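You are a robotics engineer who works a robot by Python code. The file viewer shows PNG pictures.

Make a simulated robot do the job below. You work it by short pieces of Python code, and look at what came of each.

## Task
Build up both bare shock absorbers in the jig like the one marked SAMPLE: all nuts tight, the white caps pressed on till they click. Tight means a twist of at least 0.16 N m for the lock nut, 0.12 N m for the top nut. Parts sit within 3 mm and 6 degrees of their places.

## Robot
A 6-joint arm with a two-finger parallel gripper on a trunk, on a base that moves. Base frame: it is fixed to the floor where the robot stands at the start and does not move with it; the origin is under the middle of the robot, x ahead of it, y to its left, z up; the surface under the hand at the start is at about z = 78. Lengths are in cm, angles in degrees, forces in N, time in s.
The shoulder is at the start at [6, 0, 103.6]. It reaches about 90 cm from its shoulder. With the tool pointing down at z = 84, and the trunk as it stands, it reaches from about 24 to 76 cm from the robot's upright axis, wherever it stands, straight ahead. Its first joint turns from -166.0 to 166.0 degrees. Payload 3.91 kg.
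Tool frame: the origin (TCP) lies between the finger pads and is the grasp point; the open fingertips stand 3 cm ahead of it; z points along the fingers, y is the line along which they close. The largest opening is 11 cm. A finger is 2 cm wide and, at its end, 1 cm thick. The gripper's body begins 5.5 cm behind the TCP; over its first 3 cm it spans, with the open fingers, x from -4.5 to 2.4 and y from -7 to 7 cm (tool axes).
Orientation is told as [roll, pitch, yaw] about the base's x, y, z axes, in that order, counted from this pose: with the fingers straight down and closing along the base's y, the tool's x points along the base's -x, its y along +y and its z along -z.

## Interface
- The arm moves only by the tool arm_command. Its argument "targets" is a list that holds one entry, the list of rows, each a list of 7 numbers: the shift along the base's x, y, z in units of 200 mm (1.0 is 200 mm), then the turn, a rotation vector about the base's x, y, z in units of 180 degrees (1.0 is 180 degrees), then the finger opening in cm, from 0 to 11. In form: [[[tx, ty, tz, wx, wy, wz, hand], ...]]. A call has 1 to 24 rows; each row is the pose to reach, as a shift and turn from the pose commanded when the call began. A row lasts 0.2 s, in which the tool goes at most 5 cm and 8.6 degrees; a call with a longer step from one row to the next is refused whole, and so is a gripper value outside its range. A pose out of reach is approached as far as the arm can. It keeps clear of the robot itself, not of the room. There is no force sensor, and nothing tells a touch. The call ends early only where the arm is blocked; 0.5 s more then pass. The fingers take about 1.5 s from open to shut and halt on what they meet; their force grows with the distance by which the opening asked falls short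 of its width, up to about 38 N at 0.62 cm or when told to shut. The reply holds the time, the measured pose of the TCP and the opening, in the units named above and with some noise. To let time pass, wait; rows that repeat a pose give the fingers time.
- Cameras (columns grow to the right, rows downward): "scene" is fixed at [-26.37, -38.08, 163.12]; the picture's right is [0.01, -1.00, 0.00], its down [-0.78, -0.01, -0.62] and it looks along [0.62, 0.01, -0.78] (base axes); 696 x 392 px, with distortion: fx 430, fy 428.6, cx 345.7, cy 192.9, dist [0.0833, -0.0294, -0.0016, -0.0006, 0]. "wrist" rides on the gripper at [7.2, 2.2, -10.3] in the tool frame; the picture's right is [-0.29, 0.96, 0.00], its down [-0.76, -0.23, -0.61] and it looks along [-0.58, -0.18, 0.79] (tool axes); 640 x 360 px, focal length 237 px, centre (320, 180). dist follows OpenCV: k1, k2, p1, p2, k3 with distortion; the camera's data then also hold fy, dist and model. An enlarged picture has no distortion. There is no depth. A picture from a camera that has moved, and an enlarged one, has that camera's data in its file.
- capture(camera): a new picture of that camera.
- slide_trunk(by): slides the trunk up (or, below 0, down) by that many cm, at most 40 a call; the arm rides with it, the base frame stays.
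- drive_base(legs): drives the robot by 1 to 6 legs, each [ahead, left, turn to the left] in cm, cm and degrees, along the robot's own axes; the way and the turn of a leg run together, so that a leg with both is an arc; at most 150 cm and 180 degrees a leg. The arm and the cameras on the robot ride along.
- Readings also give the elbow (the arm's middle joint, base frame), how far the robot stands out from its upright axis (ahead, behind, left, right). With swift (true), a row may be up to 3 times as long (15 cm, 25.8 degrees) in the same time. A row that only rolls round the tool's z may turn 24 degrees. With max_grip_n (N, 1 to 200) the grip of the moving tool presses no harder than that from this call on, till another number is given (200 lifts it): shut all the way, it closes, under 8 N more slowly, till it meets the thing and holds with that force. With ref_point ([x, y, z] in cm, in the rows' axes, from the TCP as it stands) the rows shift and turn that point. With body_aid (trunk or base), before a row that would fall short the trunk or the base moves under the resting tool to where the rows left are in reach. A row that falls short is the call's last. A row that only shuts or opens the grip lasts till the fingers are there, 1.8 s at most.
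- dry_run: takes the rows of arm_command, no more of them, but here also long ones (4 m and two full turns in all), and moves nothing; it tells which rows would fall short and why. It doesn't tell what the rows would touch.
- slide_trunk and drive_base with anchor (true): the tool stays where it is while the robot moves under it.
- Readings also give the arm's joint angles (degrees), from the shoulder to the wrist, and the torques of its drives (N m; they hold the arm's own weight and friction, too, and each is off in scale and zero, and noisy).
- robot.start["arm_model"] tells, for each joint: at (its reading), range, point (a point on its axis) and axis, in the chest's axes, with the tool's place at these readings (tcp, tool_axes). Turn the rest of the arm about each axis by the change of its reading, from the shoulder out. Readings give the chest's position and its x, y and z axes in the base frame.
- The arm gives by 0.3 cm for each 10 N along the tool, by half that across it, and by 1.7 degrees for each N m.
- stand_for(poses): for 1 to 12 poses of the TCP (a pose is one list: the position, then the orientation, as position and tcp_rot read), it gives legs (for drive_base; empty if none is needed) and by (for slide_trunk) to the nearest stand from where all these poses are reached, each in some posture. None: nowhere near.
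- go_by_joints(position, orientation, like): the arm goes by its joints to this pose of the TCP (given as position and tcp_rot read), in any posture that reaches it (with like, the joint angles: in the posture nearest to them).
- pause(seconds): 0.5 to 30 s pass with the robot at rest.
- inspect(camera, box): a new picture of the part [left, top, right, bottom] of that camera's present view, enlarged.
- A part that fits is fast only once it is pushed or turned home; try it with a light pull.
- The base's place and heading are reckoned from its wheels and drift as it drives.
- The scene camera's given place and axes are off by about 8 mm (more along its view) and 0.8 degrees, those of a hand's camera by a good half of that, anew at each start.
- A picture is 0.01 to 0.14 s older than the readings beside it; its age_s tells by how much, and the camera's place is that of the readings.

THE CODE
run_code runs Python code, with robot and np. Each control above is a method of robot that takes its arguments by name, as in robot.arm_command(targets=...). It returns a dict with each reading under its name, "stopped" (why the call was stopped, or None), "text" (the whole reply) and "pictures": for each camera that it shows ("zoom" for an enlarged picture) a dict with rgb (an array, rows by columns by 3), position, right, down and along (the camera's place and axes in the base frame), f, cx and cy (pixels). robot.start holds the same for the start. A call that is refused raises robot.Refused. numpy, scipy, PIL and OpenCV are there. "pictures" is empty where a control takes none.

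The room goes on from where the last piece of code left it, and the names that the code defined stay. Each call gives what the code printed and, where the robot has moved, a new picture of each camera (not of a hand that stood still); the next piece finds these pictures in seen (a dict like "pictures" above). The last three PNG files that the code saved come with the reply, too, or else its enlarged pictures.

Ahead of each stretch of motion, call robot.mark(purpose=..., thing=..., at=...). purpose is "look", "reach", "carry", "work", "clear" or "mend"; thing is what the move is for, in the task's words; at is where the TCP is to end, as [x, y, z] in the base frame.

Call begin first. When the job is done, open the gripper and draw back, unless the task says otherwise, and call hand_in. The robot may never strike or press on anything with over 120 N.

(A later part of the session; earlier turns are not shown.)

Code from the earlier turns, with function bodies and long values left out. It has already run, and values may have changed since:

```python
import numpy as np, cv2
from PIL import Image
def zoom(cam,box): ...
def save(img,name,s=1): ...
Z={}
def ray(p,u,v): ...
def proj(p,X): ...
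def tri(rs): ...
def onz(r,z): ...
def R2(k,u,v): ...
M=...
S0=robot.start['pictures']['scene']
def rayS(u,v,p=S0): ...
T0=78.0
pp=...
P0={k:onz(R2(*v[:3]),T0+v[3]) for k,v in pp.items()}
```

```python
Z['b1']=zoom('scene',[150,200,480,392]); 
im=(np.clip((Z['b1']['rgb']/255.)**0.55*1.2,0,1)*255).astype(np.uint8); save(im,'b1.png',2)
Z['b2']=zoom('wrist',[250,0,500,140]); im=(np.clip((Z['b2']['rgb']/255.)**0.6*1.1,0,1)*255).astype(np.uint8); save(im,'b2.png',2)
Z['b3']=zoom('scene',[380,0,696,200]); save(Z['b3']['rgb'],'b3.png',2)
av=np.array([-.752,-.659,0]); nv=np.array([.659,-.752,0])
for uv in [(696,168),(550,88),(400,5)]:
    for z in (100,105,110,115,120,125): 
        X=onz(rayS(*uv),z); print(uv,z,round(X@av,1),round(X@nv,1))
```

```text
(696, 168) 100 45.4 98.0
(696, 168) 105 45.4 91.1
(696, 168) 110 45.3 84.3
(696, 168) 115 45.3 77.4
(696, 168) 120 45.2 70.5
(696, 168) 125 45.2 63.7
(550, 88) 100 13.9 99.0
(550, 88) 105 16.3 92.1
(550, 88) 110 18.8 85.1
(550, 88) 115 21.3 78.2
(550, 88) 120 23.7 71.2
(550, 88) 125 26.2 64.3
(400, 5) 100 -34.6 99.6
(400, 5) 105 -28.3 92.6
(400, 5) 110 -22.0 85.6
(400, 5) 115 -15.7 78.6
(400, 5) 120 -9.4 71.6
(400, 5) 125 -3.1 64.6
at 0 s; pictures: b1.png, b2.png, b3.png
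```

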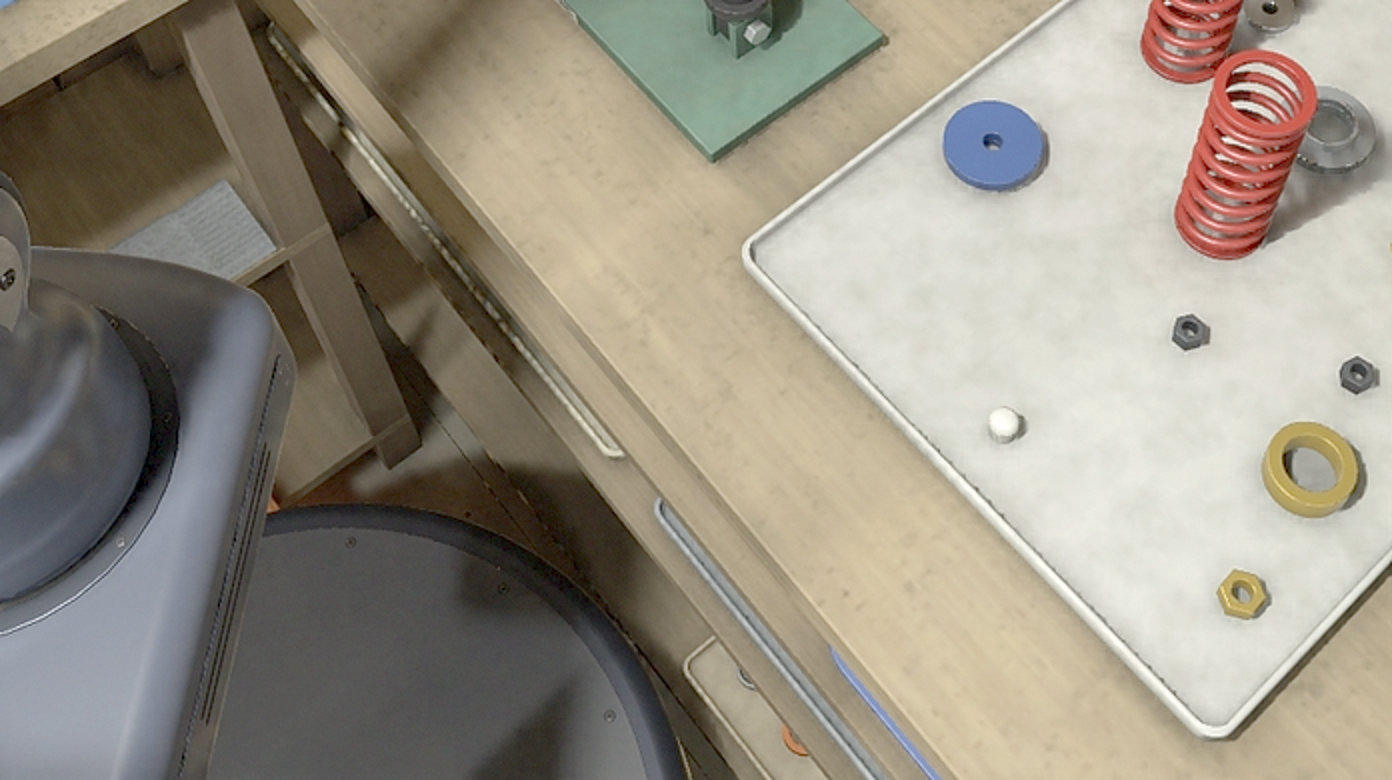

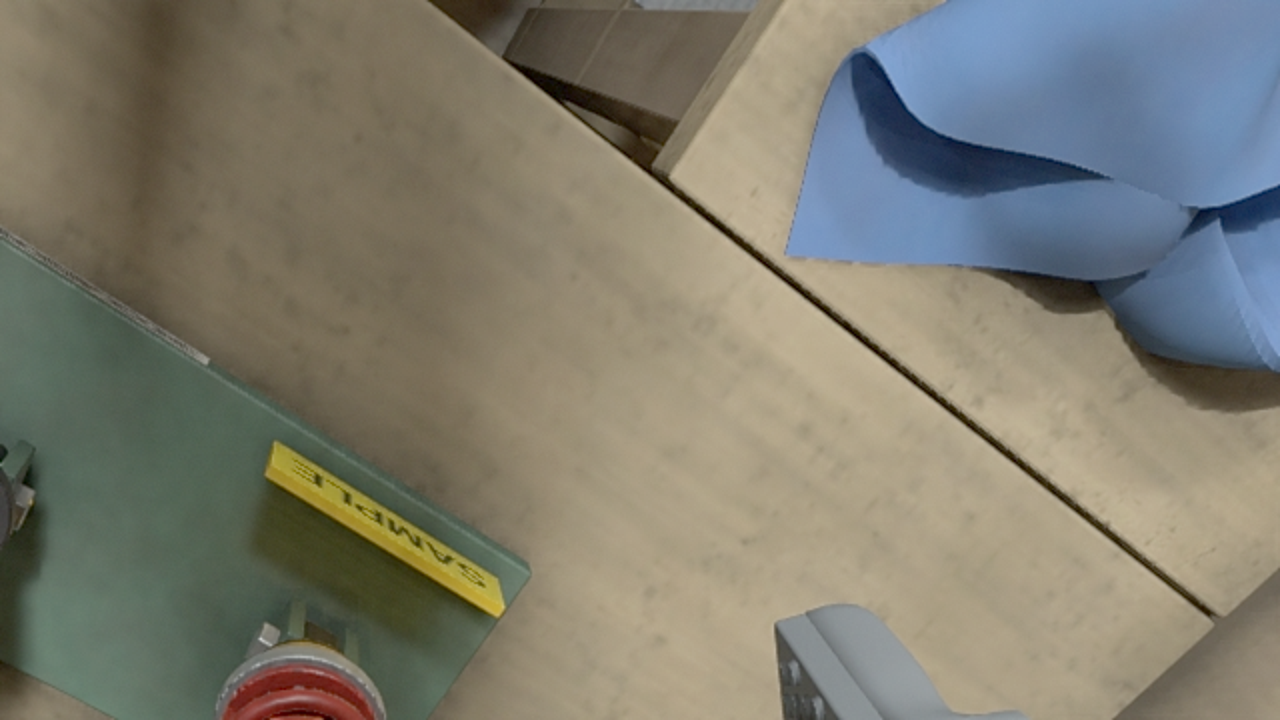

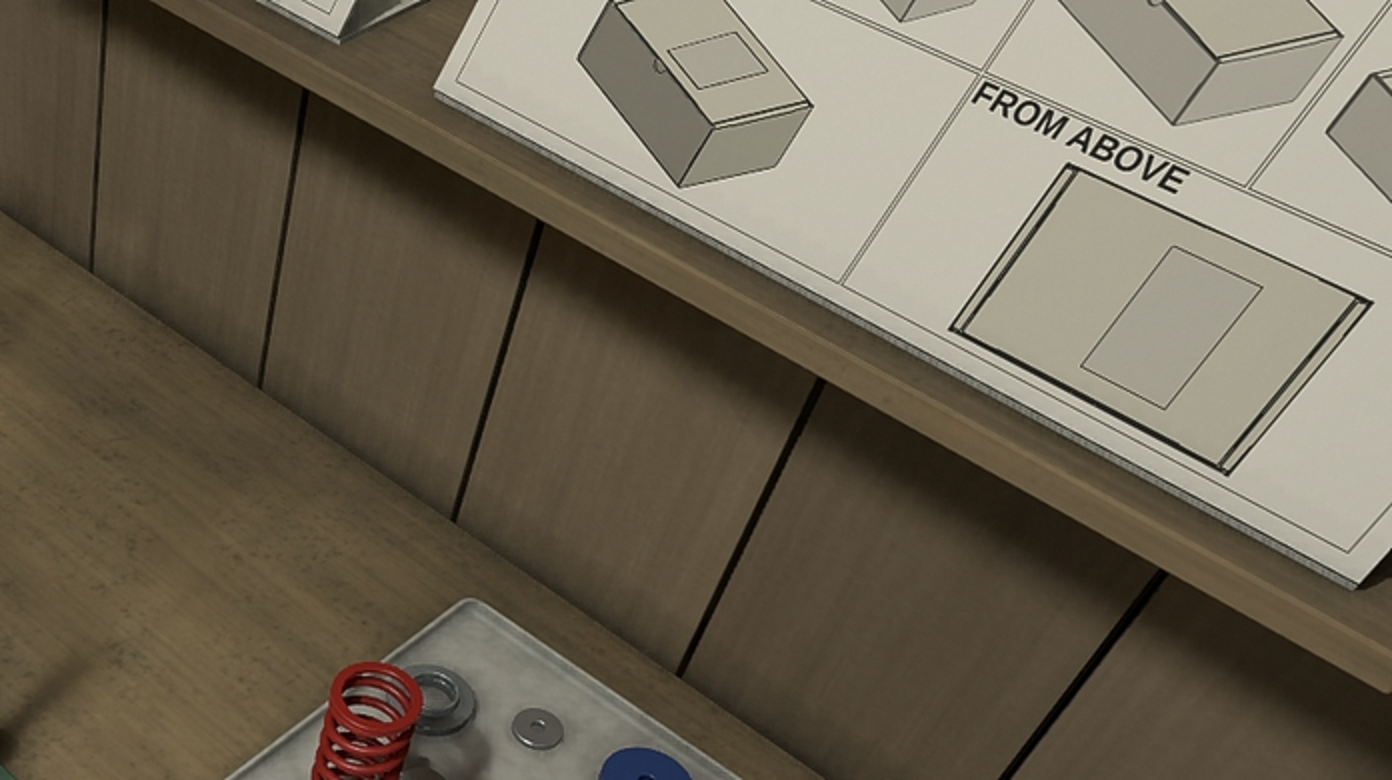

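```python
from scipy.spatial.transform import Rotation as Rot
from scipy.optimize import least_squares
Z['w5']=zoom('wrist',[250,175,357,235+10]); Z['w6']=zoom('wrist',[255,115,362,185]); Z['w7']=zoom('wrist',[130,130,237,190])
Z['wf1']=zoom('wrist',[140,160,300,280]); Z['wf2']=zoom('wrist',[380,110,560,240])
AM=robot.start['arm_model']
JI=[0,1,3,4,5,6]
def fk(q):  # chest axes; q 7 angles
    R=np.eye(3);t=np.zeros(3);pts=[]
    for i in JI:
        p=R@np.array(AM['point'][i])+t; a=R@np.array(AM['axis'][i]); a/=np.linalg.norm(a)
        pts.append(p)
        Ri=Rot.from_rotvec(a*np.radians(q[i]-AM['at'][i])).as_matrix()
        R=Ri@R; t=Ri@(t-p)+p
    return R@np.array(AM['tcp'])+t, R@np.array(AM['tool_axes']).T, pts
RT0=np.diag([-1.,1,-1])
def rpy2R(r): return Rot.from_euler('xyz',r,degrees=True).as_matrix()@RT0
def R2rpy(R): return Rot.from_matrix(R@RT0.T).as_euler('xyz',degrees=True)
def Rz(a): return Rot.from_euler('z',a,degrees=True).as_matrix()
def toolR(yaw,tilt=0):
    # yaw: as tcp_rot; tilt>0: fingers swing toward the camera side, so the camera is on top
    return Rz(yaw)@Rot.from_euler('y',tilt,degrees=True).as_matrix()@RT0
lo=np.array([r[0] for r in AM['range']])[JI]; hi=np.array([r[1] for r in AM['range']])[JI]
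def ik(p,R,chest,head,q0):
    pl=Rz(-head)@(np.array(p)-chest); Rl=Rz(-head)@R
    def full(x): return np.array([x[0],x[1],0,x[2],x[3],x[4],x[5]])
    def f(x):
        t,Rr,_=fk(full(x)); return np.r_[t-pl,20*Rot.from_matrix(Rr@Rl.T).as_rotvec()]
    s=least_squares(f,np.array(q0,float)[JI],bounds=([-170,-90,0,-400,-130,-400],[170,130,160,400,130,400]))
    return full(s.x),np.linalg.norm(s.fun)
print(toolR(0,45))
# base outline
for uv in [(270,512),(380,505),(480,520),(570,575),(640,660),(685,760)]:
    print([np.round(onz(R2('b1',*uv),z)[:2],1).tolist()+[round(float(np.hypot(*onz(R2('b1',*uv),z)[:2])),1)] for z in (20,25,30,35)])
def corner(G,R):  # TCP so that the low pad corner sits at G
    s=np.sign(-R[2,0]) if abs(R[2,0])>1e-3 else 0
    return np.array(G)-R@np.array([s*1.0,0,3.0])
head=-48.8
for a in (16,22):
    chest=a*av+np.array([0,0,103.5]); print('a',a)
    def t(name,G,dirn,tilt):
        yaw=head+dirn+180; R=toolR(yaw,tilt); p=corner(G,R)
        q,e=ik(p,R,chest,head,[0,30,0,70,0,50,150]); print(name,dirn,tilt,q.round(0),round(e,2))
    off=np.array([.8,-.4,0])
    g=lambda k: np.r_[(P0[k]+off)[:2],78.3]
    t('ring1',g('ring1'),-35,48);t('ring2',g('ring2'),-20,48);t('seat1',g('seat1'),-50,48);t('seat2',g('seat2'),-12,48)
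    t('bump1',g('bump1'),-20,48);t('bump2',g('bump2'),-20,48)
    for z in (83,106):
        t('A',[46,-24.8,z],0,48);t('B',[36.4,-33.1,z],0,48)
    t('Atop',[46,-24.8,106],0,0);t('lock2',g('lock2'),-20,15);t('blue2',g('blue2'),-15,35);t('cap2',g('cap2'),-20,0)
```

```text
[[-0.707  0.    -0.707]
 [ 0.     1.     0.   ]
 [ 0.707  0.    -0.707]]
[[29.4, 8.1, 30.5], [27.5, 6.5, 28.2], [25.5, 4.9, 26.0], [23.6, 3.2, 23.8]]
[[30.1, -1.0, 30.1], [28.2, -2.3, 28.2], [26.2, -3.6, 26.4], [24.2, -4.9, 24.7]]
[[28.9, -9.5, 30.5], [27.0, -10.5, 29.0], [25.1, -11.5, 27.6], [23.1, -12.5, 26.3]]
[[24.4, -17.4, 30.0], [22.6, -18.1, 29.0], [20.9, -18.9, 28.1], [19.1, -19.6, 27.4]]
[[17.7, -23.6, 29.5], [16.2, -24.1, 29.1], [14.7, -24.6, 28.7], [13.1, -25.1, 28.3]]
[[10.3, -27.6, 29.5], [9.0, -28.0, 29.4], [7.8, -28.3, 29.4], [6.5, -28.7, 29.4]]
a 16
ring1 -35 48 [ 13.  53.   0. 108.  32. -32. 167.] 0.0
ring2 -20 48 [  6.  82.   0.  33. -30.  20. 218.] 0.0
seat1 -50 48 [-17.  87.   0.  22. -52.  61. 270.] 0.0
seat2 -12 48 [  2.  62.   0.  82.  35. -13. 153.] 0.0
bump1 -20 48 [  9.  61.   0.  84.  33. -15. 155.] 0.0
bump2 -20 48 [  3.  70.   0.  61. 100. -13.  91.] 0.0
A 0 48 [-53.  51.   0.  94. -89.  36. 310.] 0.0
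B 0 48 [-40.  45.   0. 112.  61. -33. 152.] 0.0
A 0 48 [-53.  26.   0.  86. -52.  48. 262.] 0.0
B 0 48 [-40.  12.   0. 103. -53.  36. 256.] 0.0
Atop 0 0 [-39.  41.   0.  50.   0.  89. 219.] 0.0
lock2 -20 15 [ 10.  87.   0.  11.  -3.  68. 191.] 0.0
blue2 -15 35 [  3.  83.   0.  23. -11.  39. 199.] 0.0
cap2 -20 0 [ 11.  89.   0.   6.  -0.  86. 189.] 0.0
a 22
ring1 -35 48 [  3.  53.   0. 110.  43. -35. 164.] 0.0
ring2 -20 48 [  1.  81.   0.  35. 141. -22.  50.] 0.0
seat1 -50 48 [-22.  94.   0.   6. -49.  70. 266.] 0.0
seat2 -12 48 [ -5.  62.   0.  82.  53. -16. 140.] 0.0
bump1 -20 48 [  2.  60.   0.  85.  48. -18. 145.] 0.0
bump2 -20 48 [ -3.  70.   0.  61. 101. -17.  94.] 0.0
A 0 48 [-57.  55.   0.  84. -78.  40. 300.] 0.0
B 0 48 [-47.  47.   0. 104.  76. -34. 142.] 0.0
A 0 48 [-57.  33.   0.  76. -51.  54. 262.] 0.0
B 0 48 [-47.  18.   0.  96. -53.  42. 260.] 0.0
Atop 0 0 [-43.  48.   0.  37.   0.  94. 223.] 0.0
lock2 -20 15 [  5.  84.   0.  17.  -4.  65. 196.] 0.0
blue2 -15 35 [ -2.  83.   0.  23. -15.  40. 206.] 0.0
cap2 -20 0 [  6.  85.   0.  14.  -0.  81. 194.] 0.0
at 0 s; pictures: 027_zoom.png, 028_zoom.png, 029_zoom.png
```

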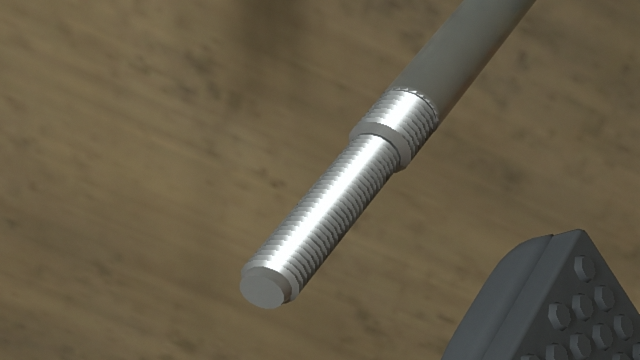

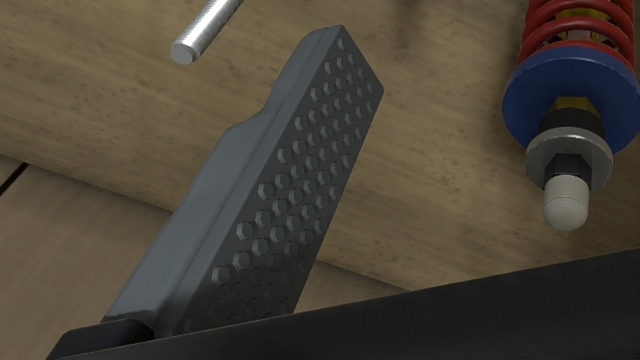

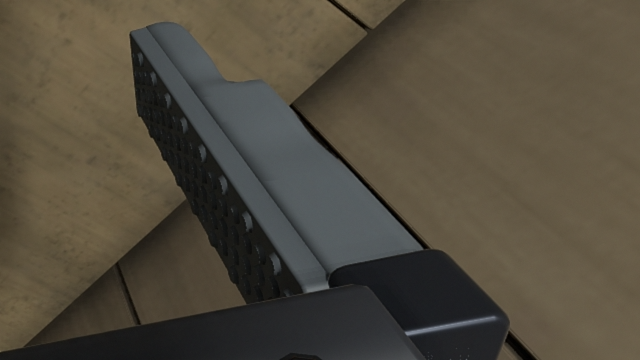

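```python
for uv in [(385,325),(520,505),(620,622),(440,330),(600,530)]:
    print(uv,[(z,round(float(onz(R2('b1',*uv),z)@nv),1)) for z in (0,10,20,30,50,60)])
e=[onz(R2('b1',*uv),78) for uv in [(300,25),(930,775)]]; d=e[1]-e[0]; print('edge dir',np.degrees(np.arctan2(d[1],d[0])),[x@nv for x in e])
from scipy.ndimage import map_coordinates, gaussian_filter
def prep(p):
    if '_f' not in p:
        im=np.sqrt(p['rgb'].astype(np.float32)/255.)
        p['_f']=np.stack([gaussian_filter(im[...,c],0.7) for c in range(3)],0)
    return p['_f']
def circ(c,r,t): return np.stack([c[0]+r*np.cos(t),c[1]+r*np.sin(t),np.full_like(t,c[2])],-1)
def edges(p,uv,nrm,w,thr=0.008):
    F=prep(p); s=np.arange(-w-1,w+1.01,0.25)
    pts=uv[:,None,:]+s[None,:,None]*nrm[:,None,:]-0.5
    V=np.stack([map_coordinates(F[c],[pts[...,1],pts[...,0]],order=1,mode='nearest') for c in range(3)],-1)
    g=np.linalg.norm(V[:,4:]-V[:,:-4],axis=-1); ss=s[2:-2]
    gw=g*np.exp(-0.5*(ss/(w*0.9))**2); i=gw.argmax(1); i=np.clip(i,1,len(ss)-2); k=np.arange(len(i))
    a,b,c=g[k,i-1],g[k,i],g[k,i+1]; den=a-2*b+c
    off=ss[i]+0.25*np.clip(np.where(den<-1e-9,0.5*(a-c)/np.minimum(den,-1e-9),0),-1,1)
    H,W=F.shape[1:]
    ok=(b>thr)&(np.abs(off)<w)&(uv[:,0]>w)&(uv[:,0]<W-w)&(uv[:,1]>w)&(uv[:,1]<H-w)
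    return uv+off[:,None]*nrm,ok,b
def arcs(p,c,kind,n=90):
    d=p['position'][:2]-np.array(c[:2]); a0=np.arctan2(d[1],d[0])
    if kind=='full': return a0+np.linspace(0,2*np.pi,n,endpoint=False)
    if kind=='near': return a0+np.radians(np.linspace(-70,70,n//2))
    if kind=='far': return a0+np.pi+np.radians(np.linspace(-80,80,n//2))
    return a0+np.radians(np.linspace(kind[0],kind[1],max(8,int(n*(kind[1]-kind[0])/360))))
def fitmodel(ps,model,x0,ws=(8,5,3,2),mask=None,prior=None):
    # model(x)-> list of (centre,r,kind); ps: picture or list
    if isinstance(ps,dict): ps=[ps]
    x=np.array(x0,float)
    for w in ws:
        obs=[]
        for ip,p in enumerate(ps):
            for j,(c,r,kind) in enumerate(model(x)):
                t=arcs(p,c,kind); uv=proj(p,circ(c,r,t)); tg=proj(p,circ(c,r,t+1e-3))-uv
                n=np.stack([tg[:,1],-tg[:,0]],-1); n/=np.linalg.norm(n,axis=1)[:,None]
                e,ok,b=edges(p,uv,n,w)
                if mask is not None: ok&=mask(p,e)
                obs.append((ip,j,t[ok],e[ok],n[ok]))
        def f(x):
            m=model(x)
            r=[((proj(ps[ip],circ(m[j][0],m[j][1],t))-e)*n).sum(1) for ip,j,t,e,n in obs]
            if prior is not None: r.append(np.atleast_1d(prior(x)))
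            return np.concatenate(r)
        s=least_squares(f,x,loss='cauchy',f_scale=max(0.5,w/5)); x=s.x
    return x,float(np.median(np.abs(s.fun))),obs
def overlay(p,cs,s=2,crop=None,gamma=0.7,obs=None):
    im=((p['rgb']/255.)**gamma*255).astype(np.uint8)
    im=cv2.resize(im,None,fx=s,fy=s,interpolation=cv2.INTER_CUBIC)
    allp=[]
    for c,r,kind in cs:
        uv=proj(p,circ(c,r,arcs(p,c,kind,60)))*s-0.5; allp.append(uv)
        for q in uv: cv2.circle(im,(int(round(q[0]*16)),int(round(q[1]*16))),16,(0,255,0),-1,cv2.LINE_AA,4)
    if crop:
        a=np.concatenate(allp); m=(a.min(0)+a.max(0))/2; h=(a.max(0)-a.min(0)).max()/2*1.3+6
        Mx=np.array([[crop/(2*h),0,crop/2-m[0]*crop/(2*h)],[0,crop/(2*h),crop/2-m[1]*crop/(2*h)]])
        im=cv2.warpAffine(im,Mx,(crop,crop),flags=cv2.INTER_AREA)
    return im
def sheet(ims,name,cols=4):
    while len(ims)%cols: ims=ims+[np.zeros_like(ims[0])]
    Image.fromarray(np.vstack([np.hstack(ims[i:i+cols]) for i in range(0,len(ims),cols)])).save(name)
init={'ring':(2.3,1.55,1.4),'bush':(1.35,.55,1.2),'washer':(1.65,.45,.4),'blue':(3.0,.6,1.0)}
ims=[];F0={}
for k in ['ring1','ring2','bush1','bush2','washer1','washer2','blue1','blue2']:
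    p=Z[pp[k][0]]; Ro,ri,h=init[k[:-1]]; zb=T0+(0.4 if k[:4]=='blue' else 0)
    mod=lambda x:[((x[0],x[1],x[4]),x[2],'full'),((x[0],x[1],x[4]),x[3],'full'),((x[0],x[1],zb),x[2],'near')]
    x,res,_=fitmodel(p,mod,[P0[k][0],P0[k][1],Ro,ri,T0+h],ws=(5,4,3,2)); F0[k]=x
    print(k,x,round(res,2)); ims.append(overlay(p,mod(x),3,340))
sheet(ims,'fit.png')
```

```text
(385, 325) [(0, 32.4), (10, 31.1), (20, 29.8), (30, 28.5), (50, 25.9), (60, 24.6)]
(520, 505) [(0, 32.0), (10, 30.7), (20, 29.5), (30, 28.2), (50, 25.6), (60, 24.4)]
(620, 622) [(0, 32.6), (10, 31.3), (20, 30.0), (30, 28.7), (50, 26.1), (60, 24.8)]
(440, 330) [(0, 36.3), (10, 34.8), (20, 33.2), (30, 31.7), (50, 28.6), (60, 27.1)]
(600, 530) [(0, 36.3), (10, 34.8), (20, 33.3), (30, 31.7), (50, 28.7), (60, 27.1)]
edge dir -138.85321034014632 [np.float64(29.048447073252508), np.float64(28.968459681996094)]
ring1 [  9.229 -62.227   2.172   1.505  79.674] 0.26
ring2 [ 34.118 -83.275   2.165   1.511  79.623] 0.29
bush1 [ 12.242 -70.189   1.302   0.562  79.288] 0.17
bush2 [ 26.726 -84.524   1.303   0.563  79.289] 0.15
washer1 [ 43.401 -72.806   1.608   0.464  78.389] 0.21
washer2 [ 38.442 -64.699   1.607   0.453  78.388] 0.22
blue1 [ 28.269 -47.428   2.809   0.564  79.096] 0.17
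blue2 [ 38.448 -78.5     2.81    0.559  79.093] 0.17
at 0 s; pictures: fit.png
```

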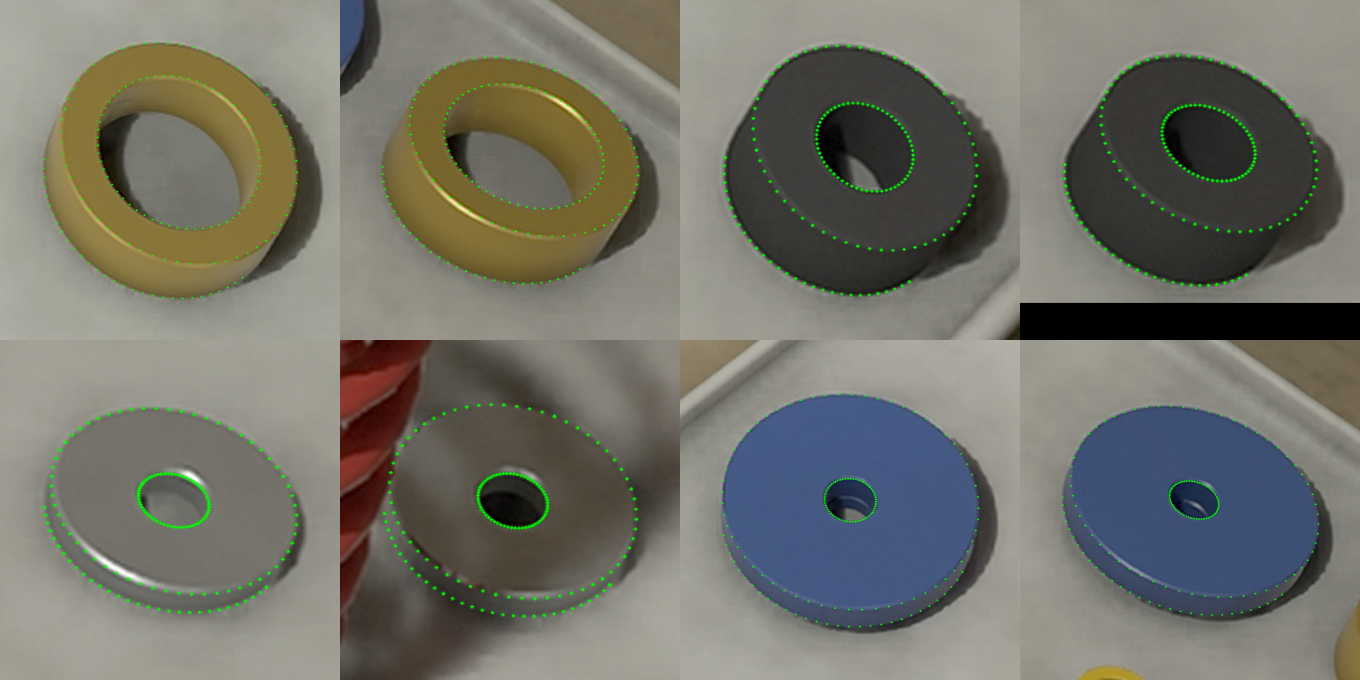

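```python
ims=[]
def run(k,pk,mod,x0,ws=(5,4,3,2)):
    p=Z[pk]; x,res,_=fitmodel(p,mod,x0,ws=ws); F0[k]=x; print(k,x,round(res,2)); ims.append(overlay(p,mod(x),3,340))
for k in ('spring1','spring2'):
    X=onz(R2(*pp[k][:3]),T0+11.2)
    run(k,pp[k][0],lambda x:[((x[0],x[1],x[4]),x[2],'far'),((x[0],x[1],x[4]),x[3],'near'),((x[0],x[1],x[4]),x[2],'near'),((x[0],x[1],T0),x[2],'near')],[X[0],X[1],2.45,1.85,T0+11.2],ws=(10,6,4,2))
for k in ('seat1','seat2'):
    run(k,pp[k][0],lambda x:[((x[0],x[1],x[4]),x[2],(0,200)),((x[0],x[1],T0),x[2],(0,70)),((x[0],x[1],x[5]),x[3],(0,200)),((x[0],x[1],x[5]),x[6],(90,200))],[*P0[k][:2],2.8,1.5,T0+.6,T0+1.15,1.7],ws=(4,3,2))
for k in ('bump1','bump2'):
    run(k,pp[k][0],lambda x:[((x[0],x[1],x[4]),x[2],'full'),((x[0],x[1],x[4]),x[3],'full'),((x[0],x[1],T0),x[5],'near')],[*P0[k][:2],.85,.57,T0+2.4,1.35],ws=(6,4,3,2))
for k in ('cap1','cap2'):
    run(k,pp[k][0],lambda x:[((x[0],x[1],x[3]),x[2],'near'),((x[0],x[1],T0),x[2],'near')],[*P0[k][:2],.75,T0+1.1],ws=(4,3,2))
for k in ('lock1','lock2','nut1','nut2'):
    run(k,pp[k][0],lambda x:[((x[0],x[1],T0+.8),x[2],'full')],[*P0[k][:2],.5 if k[0]=='l' else .42],ws=(3,2))
sheet(ims,'fit.png')
```

```text
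spring1 [ 36.547 -59.555   2.557   2.003  89.473] 0.42
spring2 [ 24.93  -60.325   2.706   1.893  88.968] 0.49
seat1 [ 45.686 -66.167   2.822   1.605  78.698  79.151   1.595] 0.22
seat2 [ 29.796 -66.591   2.818   1.602  78.686  79.105   1.745] 0.25
bump1 [ 22.012 -70.379   0.901   0.566  80.498   1.394] 0.17
bump2 [ 31.773 -74.827   0.9     0.564  80.481   1.406] 0.16
cap1 [ 11.536 -47.151   0.782  78.92 ] 0.16
cap2 [ 25.908 -75.063   0.79   79.142] 0.28
lock1 [  3.133 -58.089   0.533] 0.24
lock2 [ 28.85  -78.421   0.532] 0.17
nut1 [ 16.945 -57.242   0.434] 0.19
nut2 [ 14.571 -65.688   0.437] 0.17
at 0 s; pictures: fit.png
```

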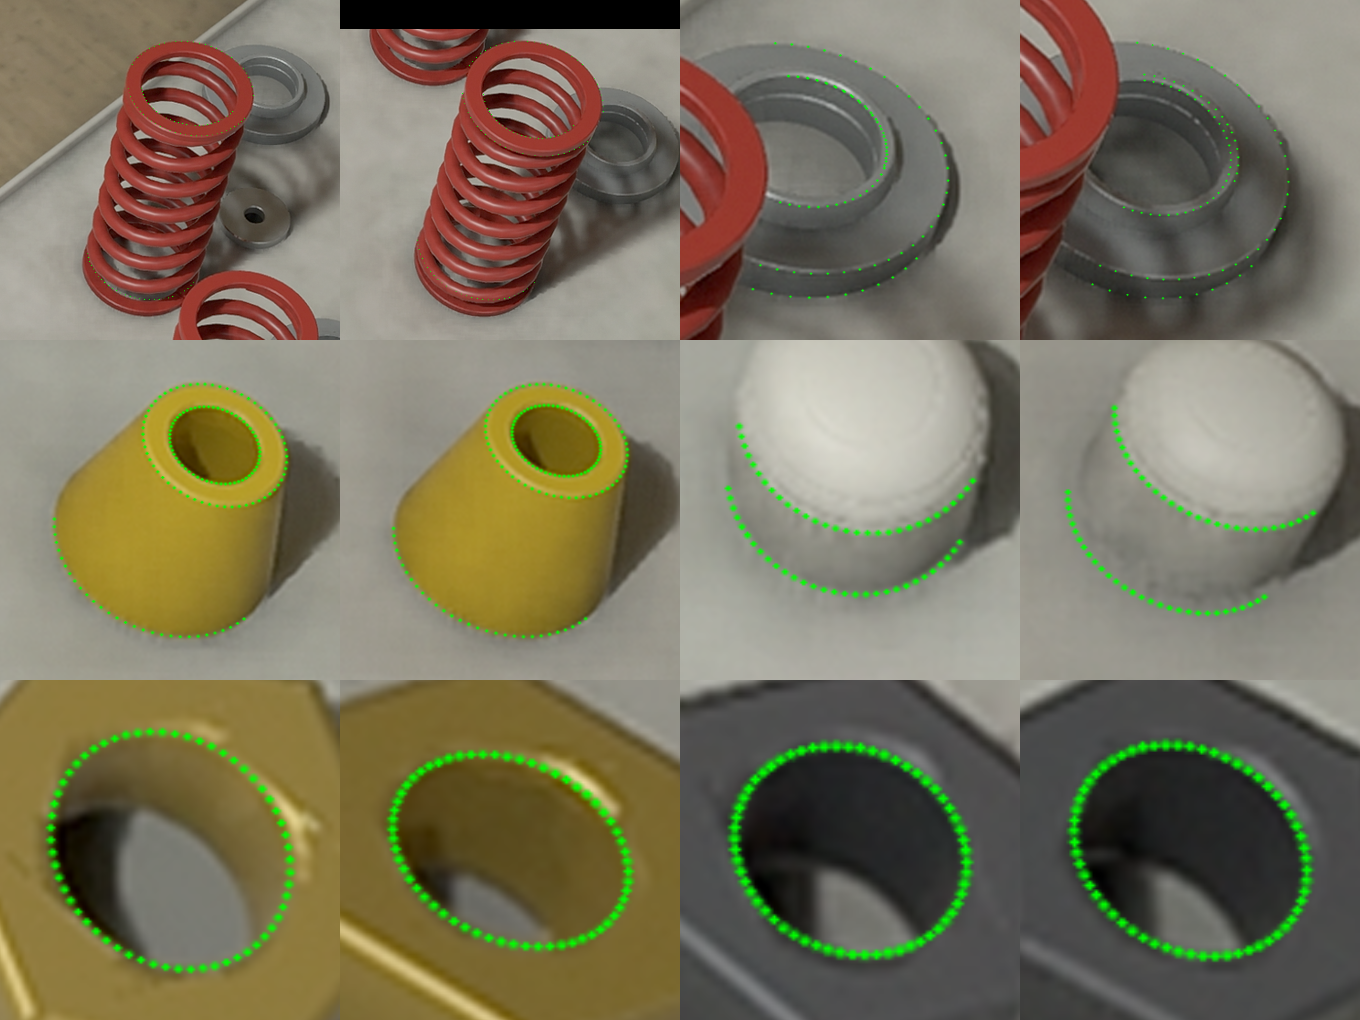

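```python
ims=[]
for k in ('spring1','spring2'):
    X=onz(R2(*pp[k][:3]),T0+12.2)
    run(k,pp[k][0],lambda x:[((x[0],x[1],x[4]),x[2],'far'),((x[0],x[1],x[4]),x[3],'near'),((x[0],x[1],T0),x[2],'near')],[X[0],X[1],2.5,1.9,T0+12.2],ws=(8,6,4,2))
# hexagons from clicked top corners (2x px)
hx={'lock1':('t5',[(1058,594),(1124,609),(1149,671),(1110,720),(1043,704),(1017,642)]),
'lock2':('t2',[(765,545),(816,572),(820,612),(770,636),(719,608),(716,560)]),
'nut1':('t4',[(286,86),(322,116),(316,153),(271,167),(235,137),(241,97)]),
'nut2':('t4',[(767,209),(815,233),(818,275),(776,296),(729,272),(725,233)])}
HX={}
for k,(pk,uv) in hx.items():
    Q=np.array([onz(R2(pk,*a),T0+.8)[:2] for a in uv]); c=Q.mean(0); d=Q-c; zc=d[:,0]+1j*d[:,1]
    HX[k]=np.degrees(np.angle((zc**6).sum()))/6
    print(k,c,np.abs(zc).round(2),'corner angle',HX[k])
def zat(r,xy):
    o,d=r; t=((np.array(xy)-o[:2])@d[:2])/(d[:2]@d[:2]); X=o+t*d; return round(X[2],2),round(float(np.linalg.norm(X[:2]-xy)),2),round(t,1)
# wrist view alone, rod A taken as upright
for nm,a in {'tip':('w1',304,649),'shoulder':('w1',423,507),'thr':('w1',452,474),'body':('w1',602,285),'flange':('w1',695,170)}.items(): print(nm,onz(R2(*a),{'tip':104.3,'shoulder':99.7,'thr':98.4,'body':90.7,'flange':83}[nm]))
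A0=onz(R2('s1',958,356),104.3)[:2]; print('A0',A0)
for nm,a in {'tip':('s1',958,356),'shoulder':('s1',982,533),'thr':('s1',989,574),'body':('s2',915,356),'flange':('s2',951,620)}.items(): print(nm,zat(R2(*a),A0))
B0=onz(R2('s2',1282,203),104.3)[:2]; print('B0',B0)
for nm,a in {'body':('s3',778,250),'flange':('s3',791,505)}.items(): print(nm,zat(R2(*a),B0))
SA=2*A0-B0; print(SA)
run('sblue','s1',lambda x:[((x[0],x[1],x[2]),2.81,(-75,150)),((x[0],x[1],x[2]-.7),2.81,'near')],[*onz(R2('s1',615,240),98.3)],ws=(6,4,2))
run('sseat','s2',lambda x:[((x[0],x[1],x[2]),2.82,'near'),((x[0],x[1],x[2]-.7),2.82,'near')],[*onz(R2('s2',598,205),85.3)],ws=(6,4,2))
for k in ('sblue','sseat'): print(k,zat(ray(Z['s1'],*proj(Z['s1'],F0[k])),SA))
run('bodyB','s3',lambda x:[((x[0],x[1],x[2]-.15),x[3],'far'),((x[0],x[1],x[4]),x[3],'near'),((x[0],x[1],x[4]),x[5],(70,130)),((x[0],x[1],x[4]),x[5],(-130,-70))],[*B0,90.8,1.4,83.3,2.0],ws=(6,4,2))
sheet(ims,'fit.png')
```

```text
spring1 [ 35.655 -59.239   2.554   1.946  90.475] 0.18
spring2 [ 23.991 -59.922   2.566   1.942  90.467] 0.17
lock1 [  3.149 -58.098] [1.05 1.1  1.05 1.06 1.09 1.07] corner angle 16.172771640128413
lock2 [ 28.903 -78.423] [1.03 1.11 1.03 1.11 1.14 1.07] corner angle -8.052094225659776
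nut1 [ 16.977 -57.24 ] [0.83 0.83 0.81 0.85 0.84 0.83] corner angle -14.519044748309916
nut2 [ 14.586 -65.675] [0.85 0.93 0.85 0.83 0.9  0.85] corner angle -3.069432595953627
tip [ 46.386 -25.248 104.3  ]
shoulder [ 46.611 -25.589  99.7  ]
thr [ 46.676 -25.651  98.4  ]
body [ 46.364 -25.144  90.7  ]
flange [ 46.345 -25.118  83.   ]
A0 [ 45.299 -24.686]
tip (np.float64(104.3), 0.0, np.float64(93.7))
shoulder (np.float64(100.23), 0.01, np.float64(96.3))
thr (np.float64(99.24), 0.02, np.float64(96.9))
body (np.float64(91.07), 0.01, np.float64(102.5))
flange (np.float64(83.34), 0.01, np.float64(108.1))
B0 [ 35.733 -32.868]
body (np.float64(91.09), 0.0, np.float64(95.2))
flange (np.float64(83.43), 0.03, np.float64(101.2))
[ 54.864 -16.503]
sblue [ 55.096 -16.41   99.076] 0.22
sseat [ 53.139 -16.891  87.695] 0.73
sblue (np.float64(99.27), 0.03, np.float64(105.6))
sseat (np.float64(86.07), 0.07, np.float64(114.0))
bodyB [ 435.358    0.777 -373.111   10.211 -428.245   14.738] 0.17
at 0 s; pictures: fit.png
```

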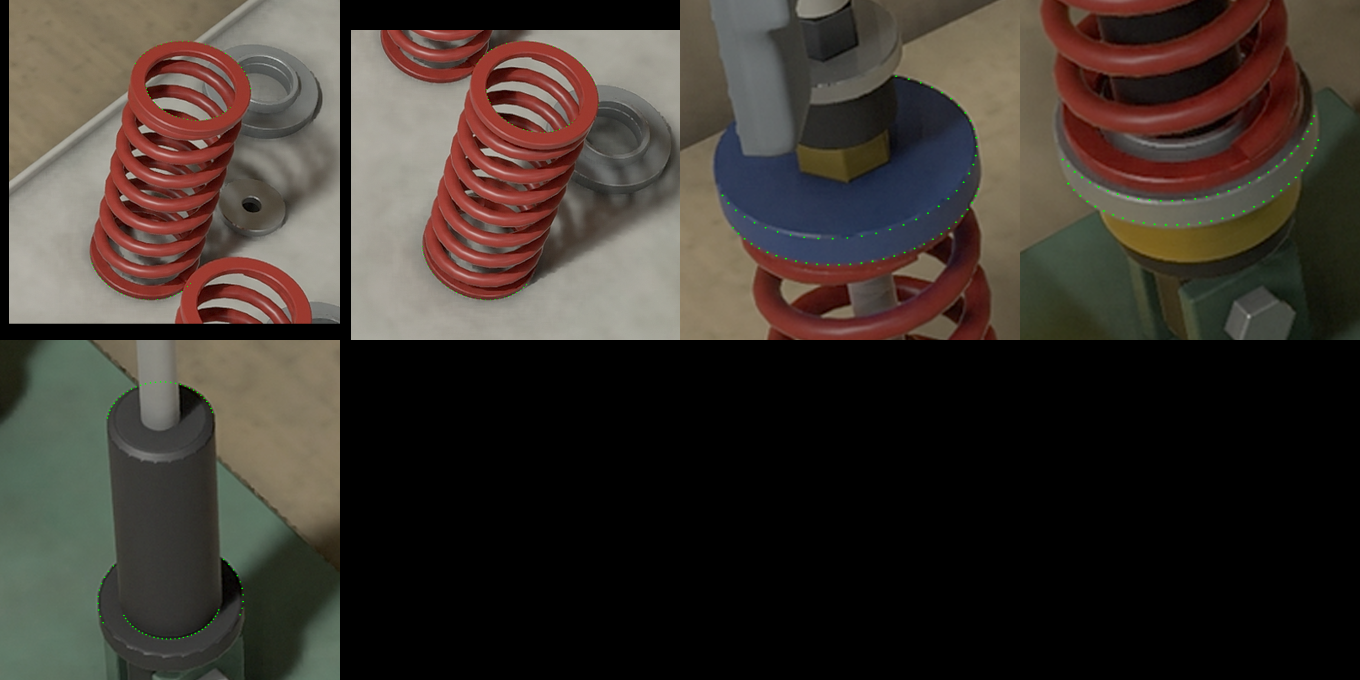

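```python
robot.mark(purpose='reach',thing='gold ring (stand between jig and tray)',at=[7.2,-53.9,111])
r=robot.drive_base(legs=[[0,0,-48.6],[0,-19,0]])
print(r['text'])
```

```text
t: 3.8
position: [7.06, -53.47, 111.04]
tcp_rot: [0.0, 0.0, -49.3]
opening: 10.99
joint angles: [15.8, 17.0, 0.0, 80.9, 0.0, 82.0, -15.8]
joint torques: [0.14, -10.92, 0.4, -6.76, -0.12, 0.0, -0.03]
elbow: [-6.87, -23.54, 139.05]
trunk travel left (down, up): [-47.6, 11.4]
robot x, y, heading: [-13.88, -12.22, -49.3]
stands out: [49.9, 29.6, 29.6, 29.6]
chest position: [-13.88, -12.17, 103.45]
chest axes: [[0.6516, -0.7585, -0.0005], [0.7585, 0.6516, -0.0009], [0.0009, 0.0002, 1.0]]
at 4 s; pictures: scene, wrist
```

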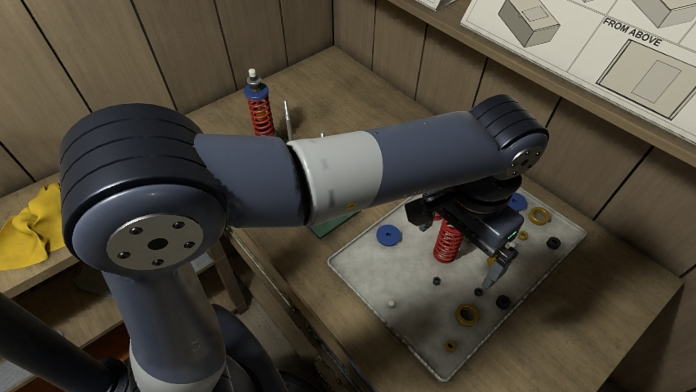

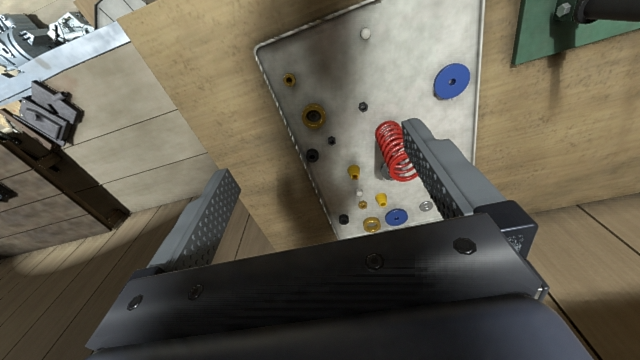

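```python
CAL={'wrist':np.zeros(6),'scene':np.zeros(6)}
def axes(p): return np.stack([p['right'],p['down'],p['along']],1)
def ortho(A):
    U,_,Vt=np.linalg.svd(A); return U@Vt
def corrpose(pos,A,c): return pos+A@c[:3], A@Rot.from_rotvec(np.radians(c[3:])).as_matrix()
def corr(p,cam,pose=None):
    pos,A=pose if pose is not None else (np.array(p['position'],float),ortho(axes(p)))
    pos,A=corrpose(pos,A,CAL[cam]); q=dict(p); q.pop('_f',None)
    q.update(position=pos,right=A[:,0],down=A[:,1],along=A[:,2]); return q
# models relative to the reference point (top centre): (dz,r,kind)
MOD={'ring':[(0,2.17,'full'),(0,1.505,'full'),(-1.62,2.17,'near')],
'bush':[(0,1.30,'full'),(0,.562,'full'),(-1.29,1.30,'near')],
'washer':[(0,1.607,'far'),(0,.458,'full'),(-.39,1.607,'near')],
'blue':[(0,2.81,'full'),(0,.56,'full')],
'bump':[(0,.9,'full'),(0,.565,'full'),(-2.49,1.40,'near')],
'seat':[(0,2.82,'full'),(.45,1.56,'near')],
'spring':[(0,2.56,'far'),(0,1.94,'full')],
'lock':[(0,.533,'full')],'nut':[(0,.435,'full')],
'tip':[(0,.3,'full')],'body':[(-.15,1.39,'far'),(0,1.22,'near')]}
HT={'ring':1.62,'bush':1.29,'washer':.39,'blue':1.09,'bump':2.49,'seat':.69,'spring':12.47,'lock':.8,'nut':.8,'cap':1.5}
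def kind(k): return k.rstrip('12AB')
def mcs(k,X,s=1): return [((X[0],X[1],X[2]+dz*s),r*s,kd) for dz,r,kd in MOD[kind(k)]]
def coarse(p,cs,rng):
    F=prep(p); gx=np.stack([cv2.Sobel(f,cv2.CV_32F,1,0) for f in F],-1); gy=np.stack([cv2.Sobel(f,cv2.CV_32F,0,1) for f in F],-1)
    U=[];N=[]
    for c,r,kd in cs:
        t=arcs(p,c,kd,60); uv=proj(p,circ(c,r,t)); tg=proj(p,circ(c,r,t+1e-3))-uv
        U.append(uv);N.append(np.stack([tg[:,1],-tg[:,0]],-1)/np.linalg.norm(tg,axis=1)[:,None])
    U=np.concatenate(U);N=np.concatenate(N); rng=int(rng); H,W=F.shape[1:]
    S=np.zeros((2*rng+1,2*rng+1),np.float32); pad=rng+2
    gx=np.pad(gx,((pad,pad),(pad,pad),(0,0)));gy=np.pad(gy,((pad,pad),(pad,pad),(0,0)))
    for (u,v),n in zip(U,N):
        u=int(u);v=int(v)
        if not(0<=u<W and 0<=v<H): continue
        sl=(slice(v+pad-rng,v+pad+rng+1),slice(u+pad-rng,u+pad+rng+1))
        S+=np.minimum(np.linalg.norm(gx[sl]*n[0]+gy[sl]*n[1],axis=-1),0.25)
    S=gaussian_filter(S,1.0); j,i=np.unravel_index(S.argmax(),S.shape); return np.array([i-rng,j-rng],float)
def fitpart(p,k,X,search=0.5,scale=True):
    X=np.array(X,float); d=(X-p['position'])@p['along']
    if search>0:
        sh=coarse(p,mcs(k,X),max(3,search*p['f']/d)); X=onz(ray(p,*(proj(p,X)+sh)),X[2])
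    z=X[2]
    x,res,obs=fitmodel(p,lambda x:mcs(k,(x[0],x[1],z),x[2]),[X[0],X[1],1],ws=(4,3,2),prior=lambda x:(x[2]-1)*(20 if scale else 2000))
    return np.array([x[0],x[1],z]),x[2],res
def projfull(cam,pose,X):
    pos,A=corrpose(*pose,CAL[cam]); c=(np.array(X)-pos)@A
    if cam=='wrist': return np.array([320+237.1*c[0]/c[2],180+237.1*c[1]/c[2]]),c[2]
    K=np.array([[430,0,345.7],[0,428.6,192.9],[0,0,1]])
    return cv2.projectPoints(c[None],np.zeros(3),np.zeros(3),K,S0['dist'])[0][0,0],c[2]
SPOSE=(np.array(S0['position'],float),ortho(axes(S0)))
def wpose(n=8):
    ps=[robot.capture(camera='wrist')['pictures']['wrist'] for _ in range(n)]
    return np.mean([p['position'] for p in ps],0),ortho(np.mean([axes(p) for p in ps],0))
def zoomat(cam,pose,X,rad):
    uv,d=projfull(cam,pose,X); W,H,f=(640,360,237.1) if cam=='wrist' else (696,392,430)
    if d<=0 or not(0<uv[0]<W and 0<uv[1]<H): return None
    c=(np.array(X)-pose[0])@pose[1]; st=np.linalg.norm(c)/c[2]
    h=min(max(H/12,rad*f/d*st),H/2); w=h*W/H
    u=np.clip(uv[0],w,W-w);v=np.clip(uv[1],h,H-h)
    return corr(zoom(cam,[int(u-w),int(v-h),int(u+w),int(v+h)]),cam,pose)
rs=[robot.capture(camera='wrist') for _ in range(6)]
for r in rs: print(r.get('t'),r.get('position'),r.get('tcp_rot'),r['pictures']['wrist']['position'],r['pictures']['wrist']['along'],r.get('joint torques'))
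print(rs[0]['text'])
```

```text
None None None [  3.94 -46.68 121.39] [ 0.244 -0.554 -0.795] None
None None None [  3.94 -46.68 121.39] [ 0.244 -0.554 -0.795] None
None None None [  3.94 -46.68 121.39] [ 0.244 -0.554 -0.795] None
None None None [  3.94 -46.68 121.39] [ 0.244 -0.554 -0.795] None
None None None [  3.94 -46.68 121.39] [ 0.244 -0.554 -0.795] None
None None None [  3.94 -46.68 121.39] [ 0.244 -0.554 -0.795] None
taken
at 4 s; pictures: none, as the robot has not moved
```

```python
def wpose():
    p=robot.capture(camera='wrist')['pictures']['wrist']; return np.array(p['position'],float),ortho(axes(p))
VIEWS={'S':('scene',SPOSE)}; OBS=[]   # (view,key,normalised xy, sigma rad, dist)
def addobs(vid,k,p,X,sig):
    c=(np.array(X)-p['position'])@axes(p); OBS.append((vid,k,c[:2]/c[2],sig))
PT={}
for k in pp:
    if kind(k)=='cap': continue
    X=np.r_[F0[k][:2],T0+HT[kind(k)]]; PT[k]=X; addobs('S',k,Z[pp[k][0]],X,0.4/2580)
W1=wpose(); VIEWS['v1']=('wrist',W1)
ims=[];tmp={}
for k in ['ring1','ring2','blue1','blue2','bush1','bush2','bump1','bump2','lock1','nut1','nut2','washer1','spring2']:
    X=PT[k]+[.6,0,0]
    p=zoomat('wrist',W1,X,MOD[kind(k)][0][1]+1.8)
    if p is None: continue
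    Xf,s,res=fitpart(p,k,X,search=1.5); tmp[k]=(p,Xf); print(k,Xf,Xf-PT[k],round(s,3),round(res,2))
    ims.append(overlay(p,mcs(k,Xf,s),3,270))
sheet(ims,'fit.png',5)
```

```text
ring1 [  9.915 -63.11   79.62 ] [ 0.686 -0.883  0.   ] 1.021 0.37
ring2 [ 35.513 -84.423  79.62 ] [ 1.395 -1.148  0.   ] 1.015 0.42
blue1 [ 29.107 -47.847  79.09 ] [ 0.838 -0.418  0.   ] 1.019 0.18
blue2 [ 39.892 -79.553  79.09 ] [ 1.444 -1.053  0.   ] 1.024 0.17
bush1 [ 13.006 -71.215  79.29 ] [ 0.764 -1.026  0.   ] 1.019 0.17
bush2 [ 27.976 -85.796  79.29 ] [ 1.25  -1.271  0.   ] 1.019 0.19
bump1 [ 23.013 -71.345  80.49 ] [ 1.001 -0.967  0.   ] 1.014 0.23
bump2 [ 33.016 -75.81   80.49 ] [ 1.243 -0.983  0.   ] 1.014 0.2
lock1 [  3.563 -58.939  78.8  ] [ 0.43 -0.85  0.  ] 1.027 0.27
nut1 [ 17.645 -57.955  78.8  ] [ 0.7   -0.713  0.   ] 1.028 0.23
nut2 [ 15.309 -66.601  78.8  ] [ 0.738 -0.912  0.   ] 1.024 0.19
washer1 [ 44.861 -73.659  78.39 ] [ 1.46  -0.853  0.   ] 1.022 0.2
spring2 [ 25.029 -60.671  90.47 ] [ 1.038 -0.749  0.   ] 1.026 0.27
at 4 s; pictures: fit.png
```

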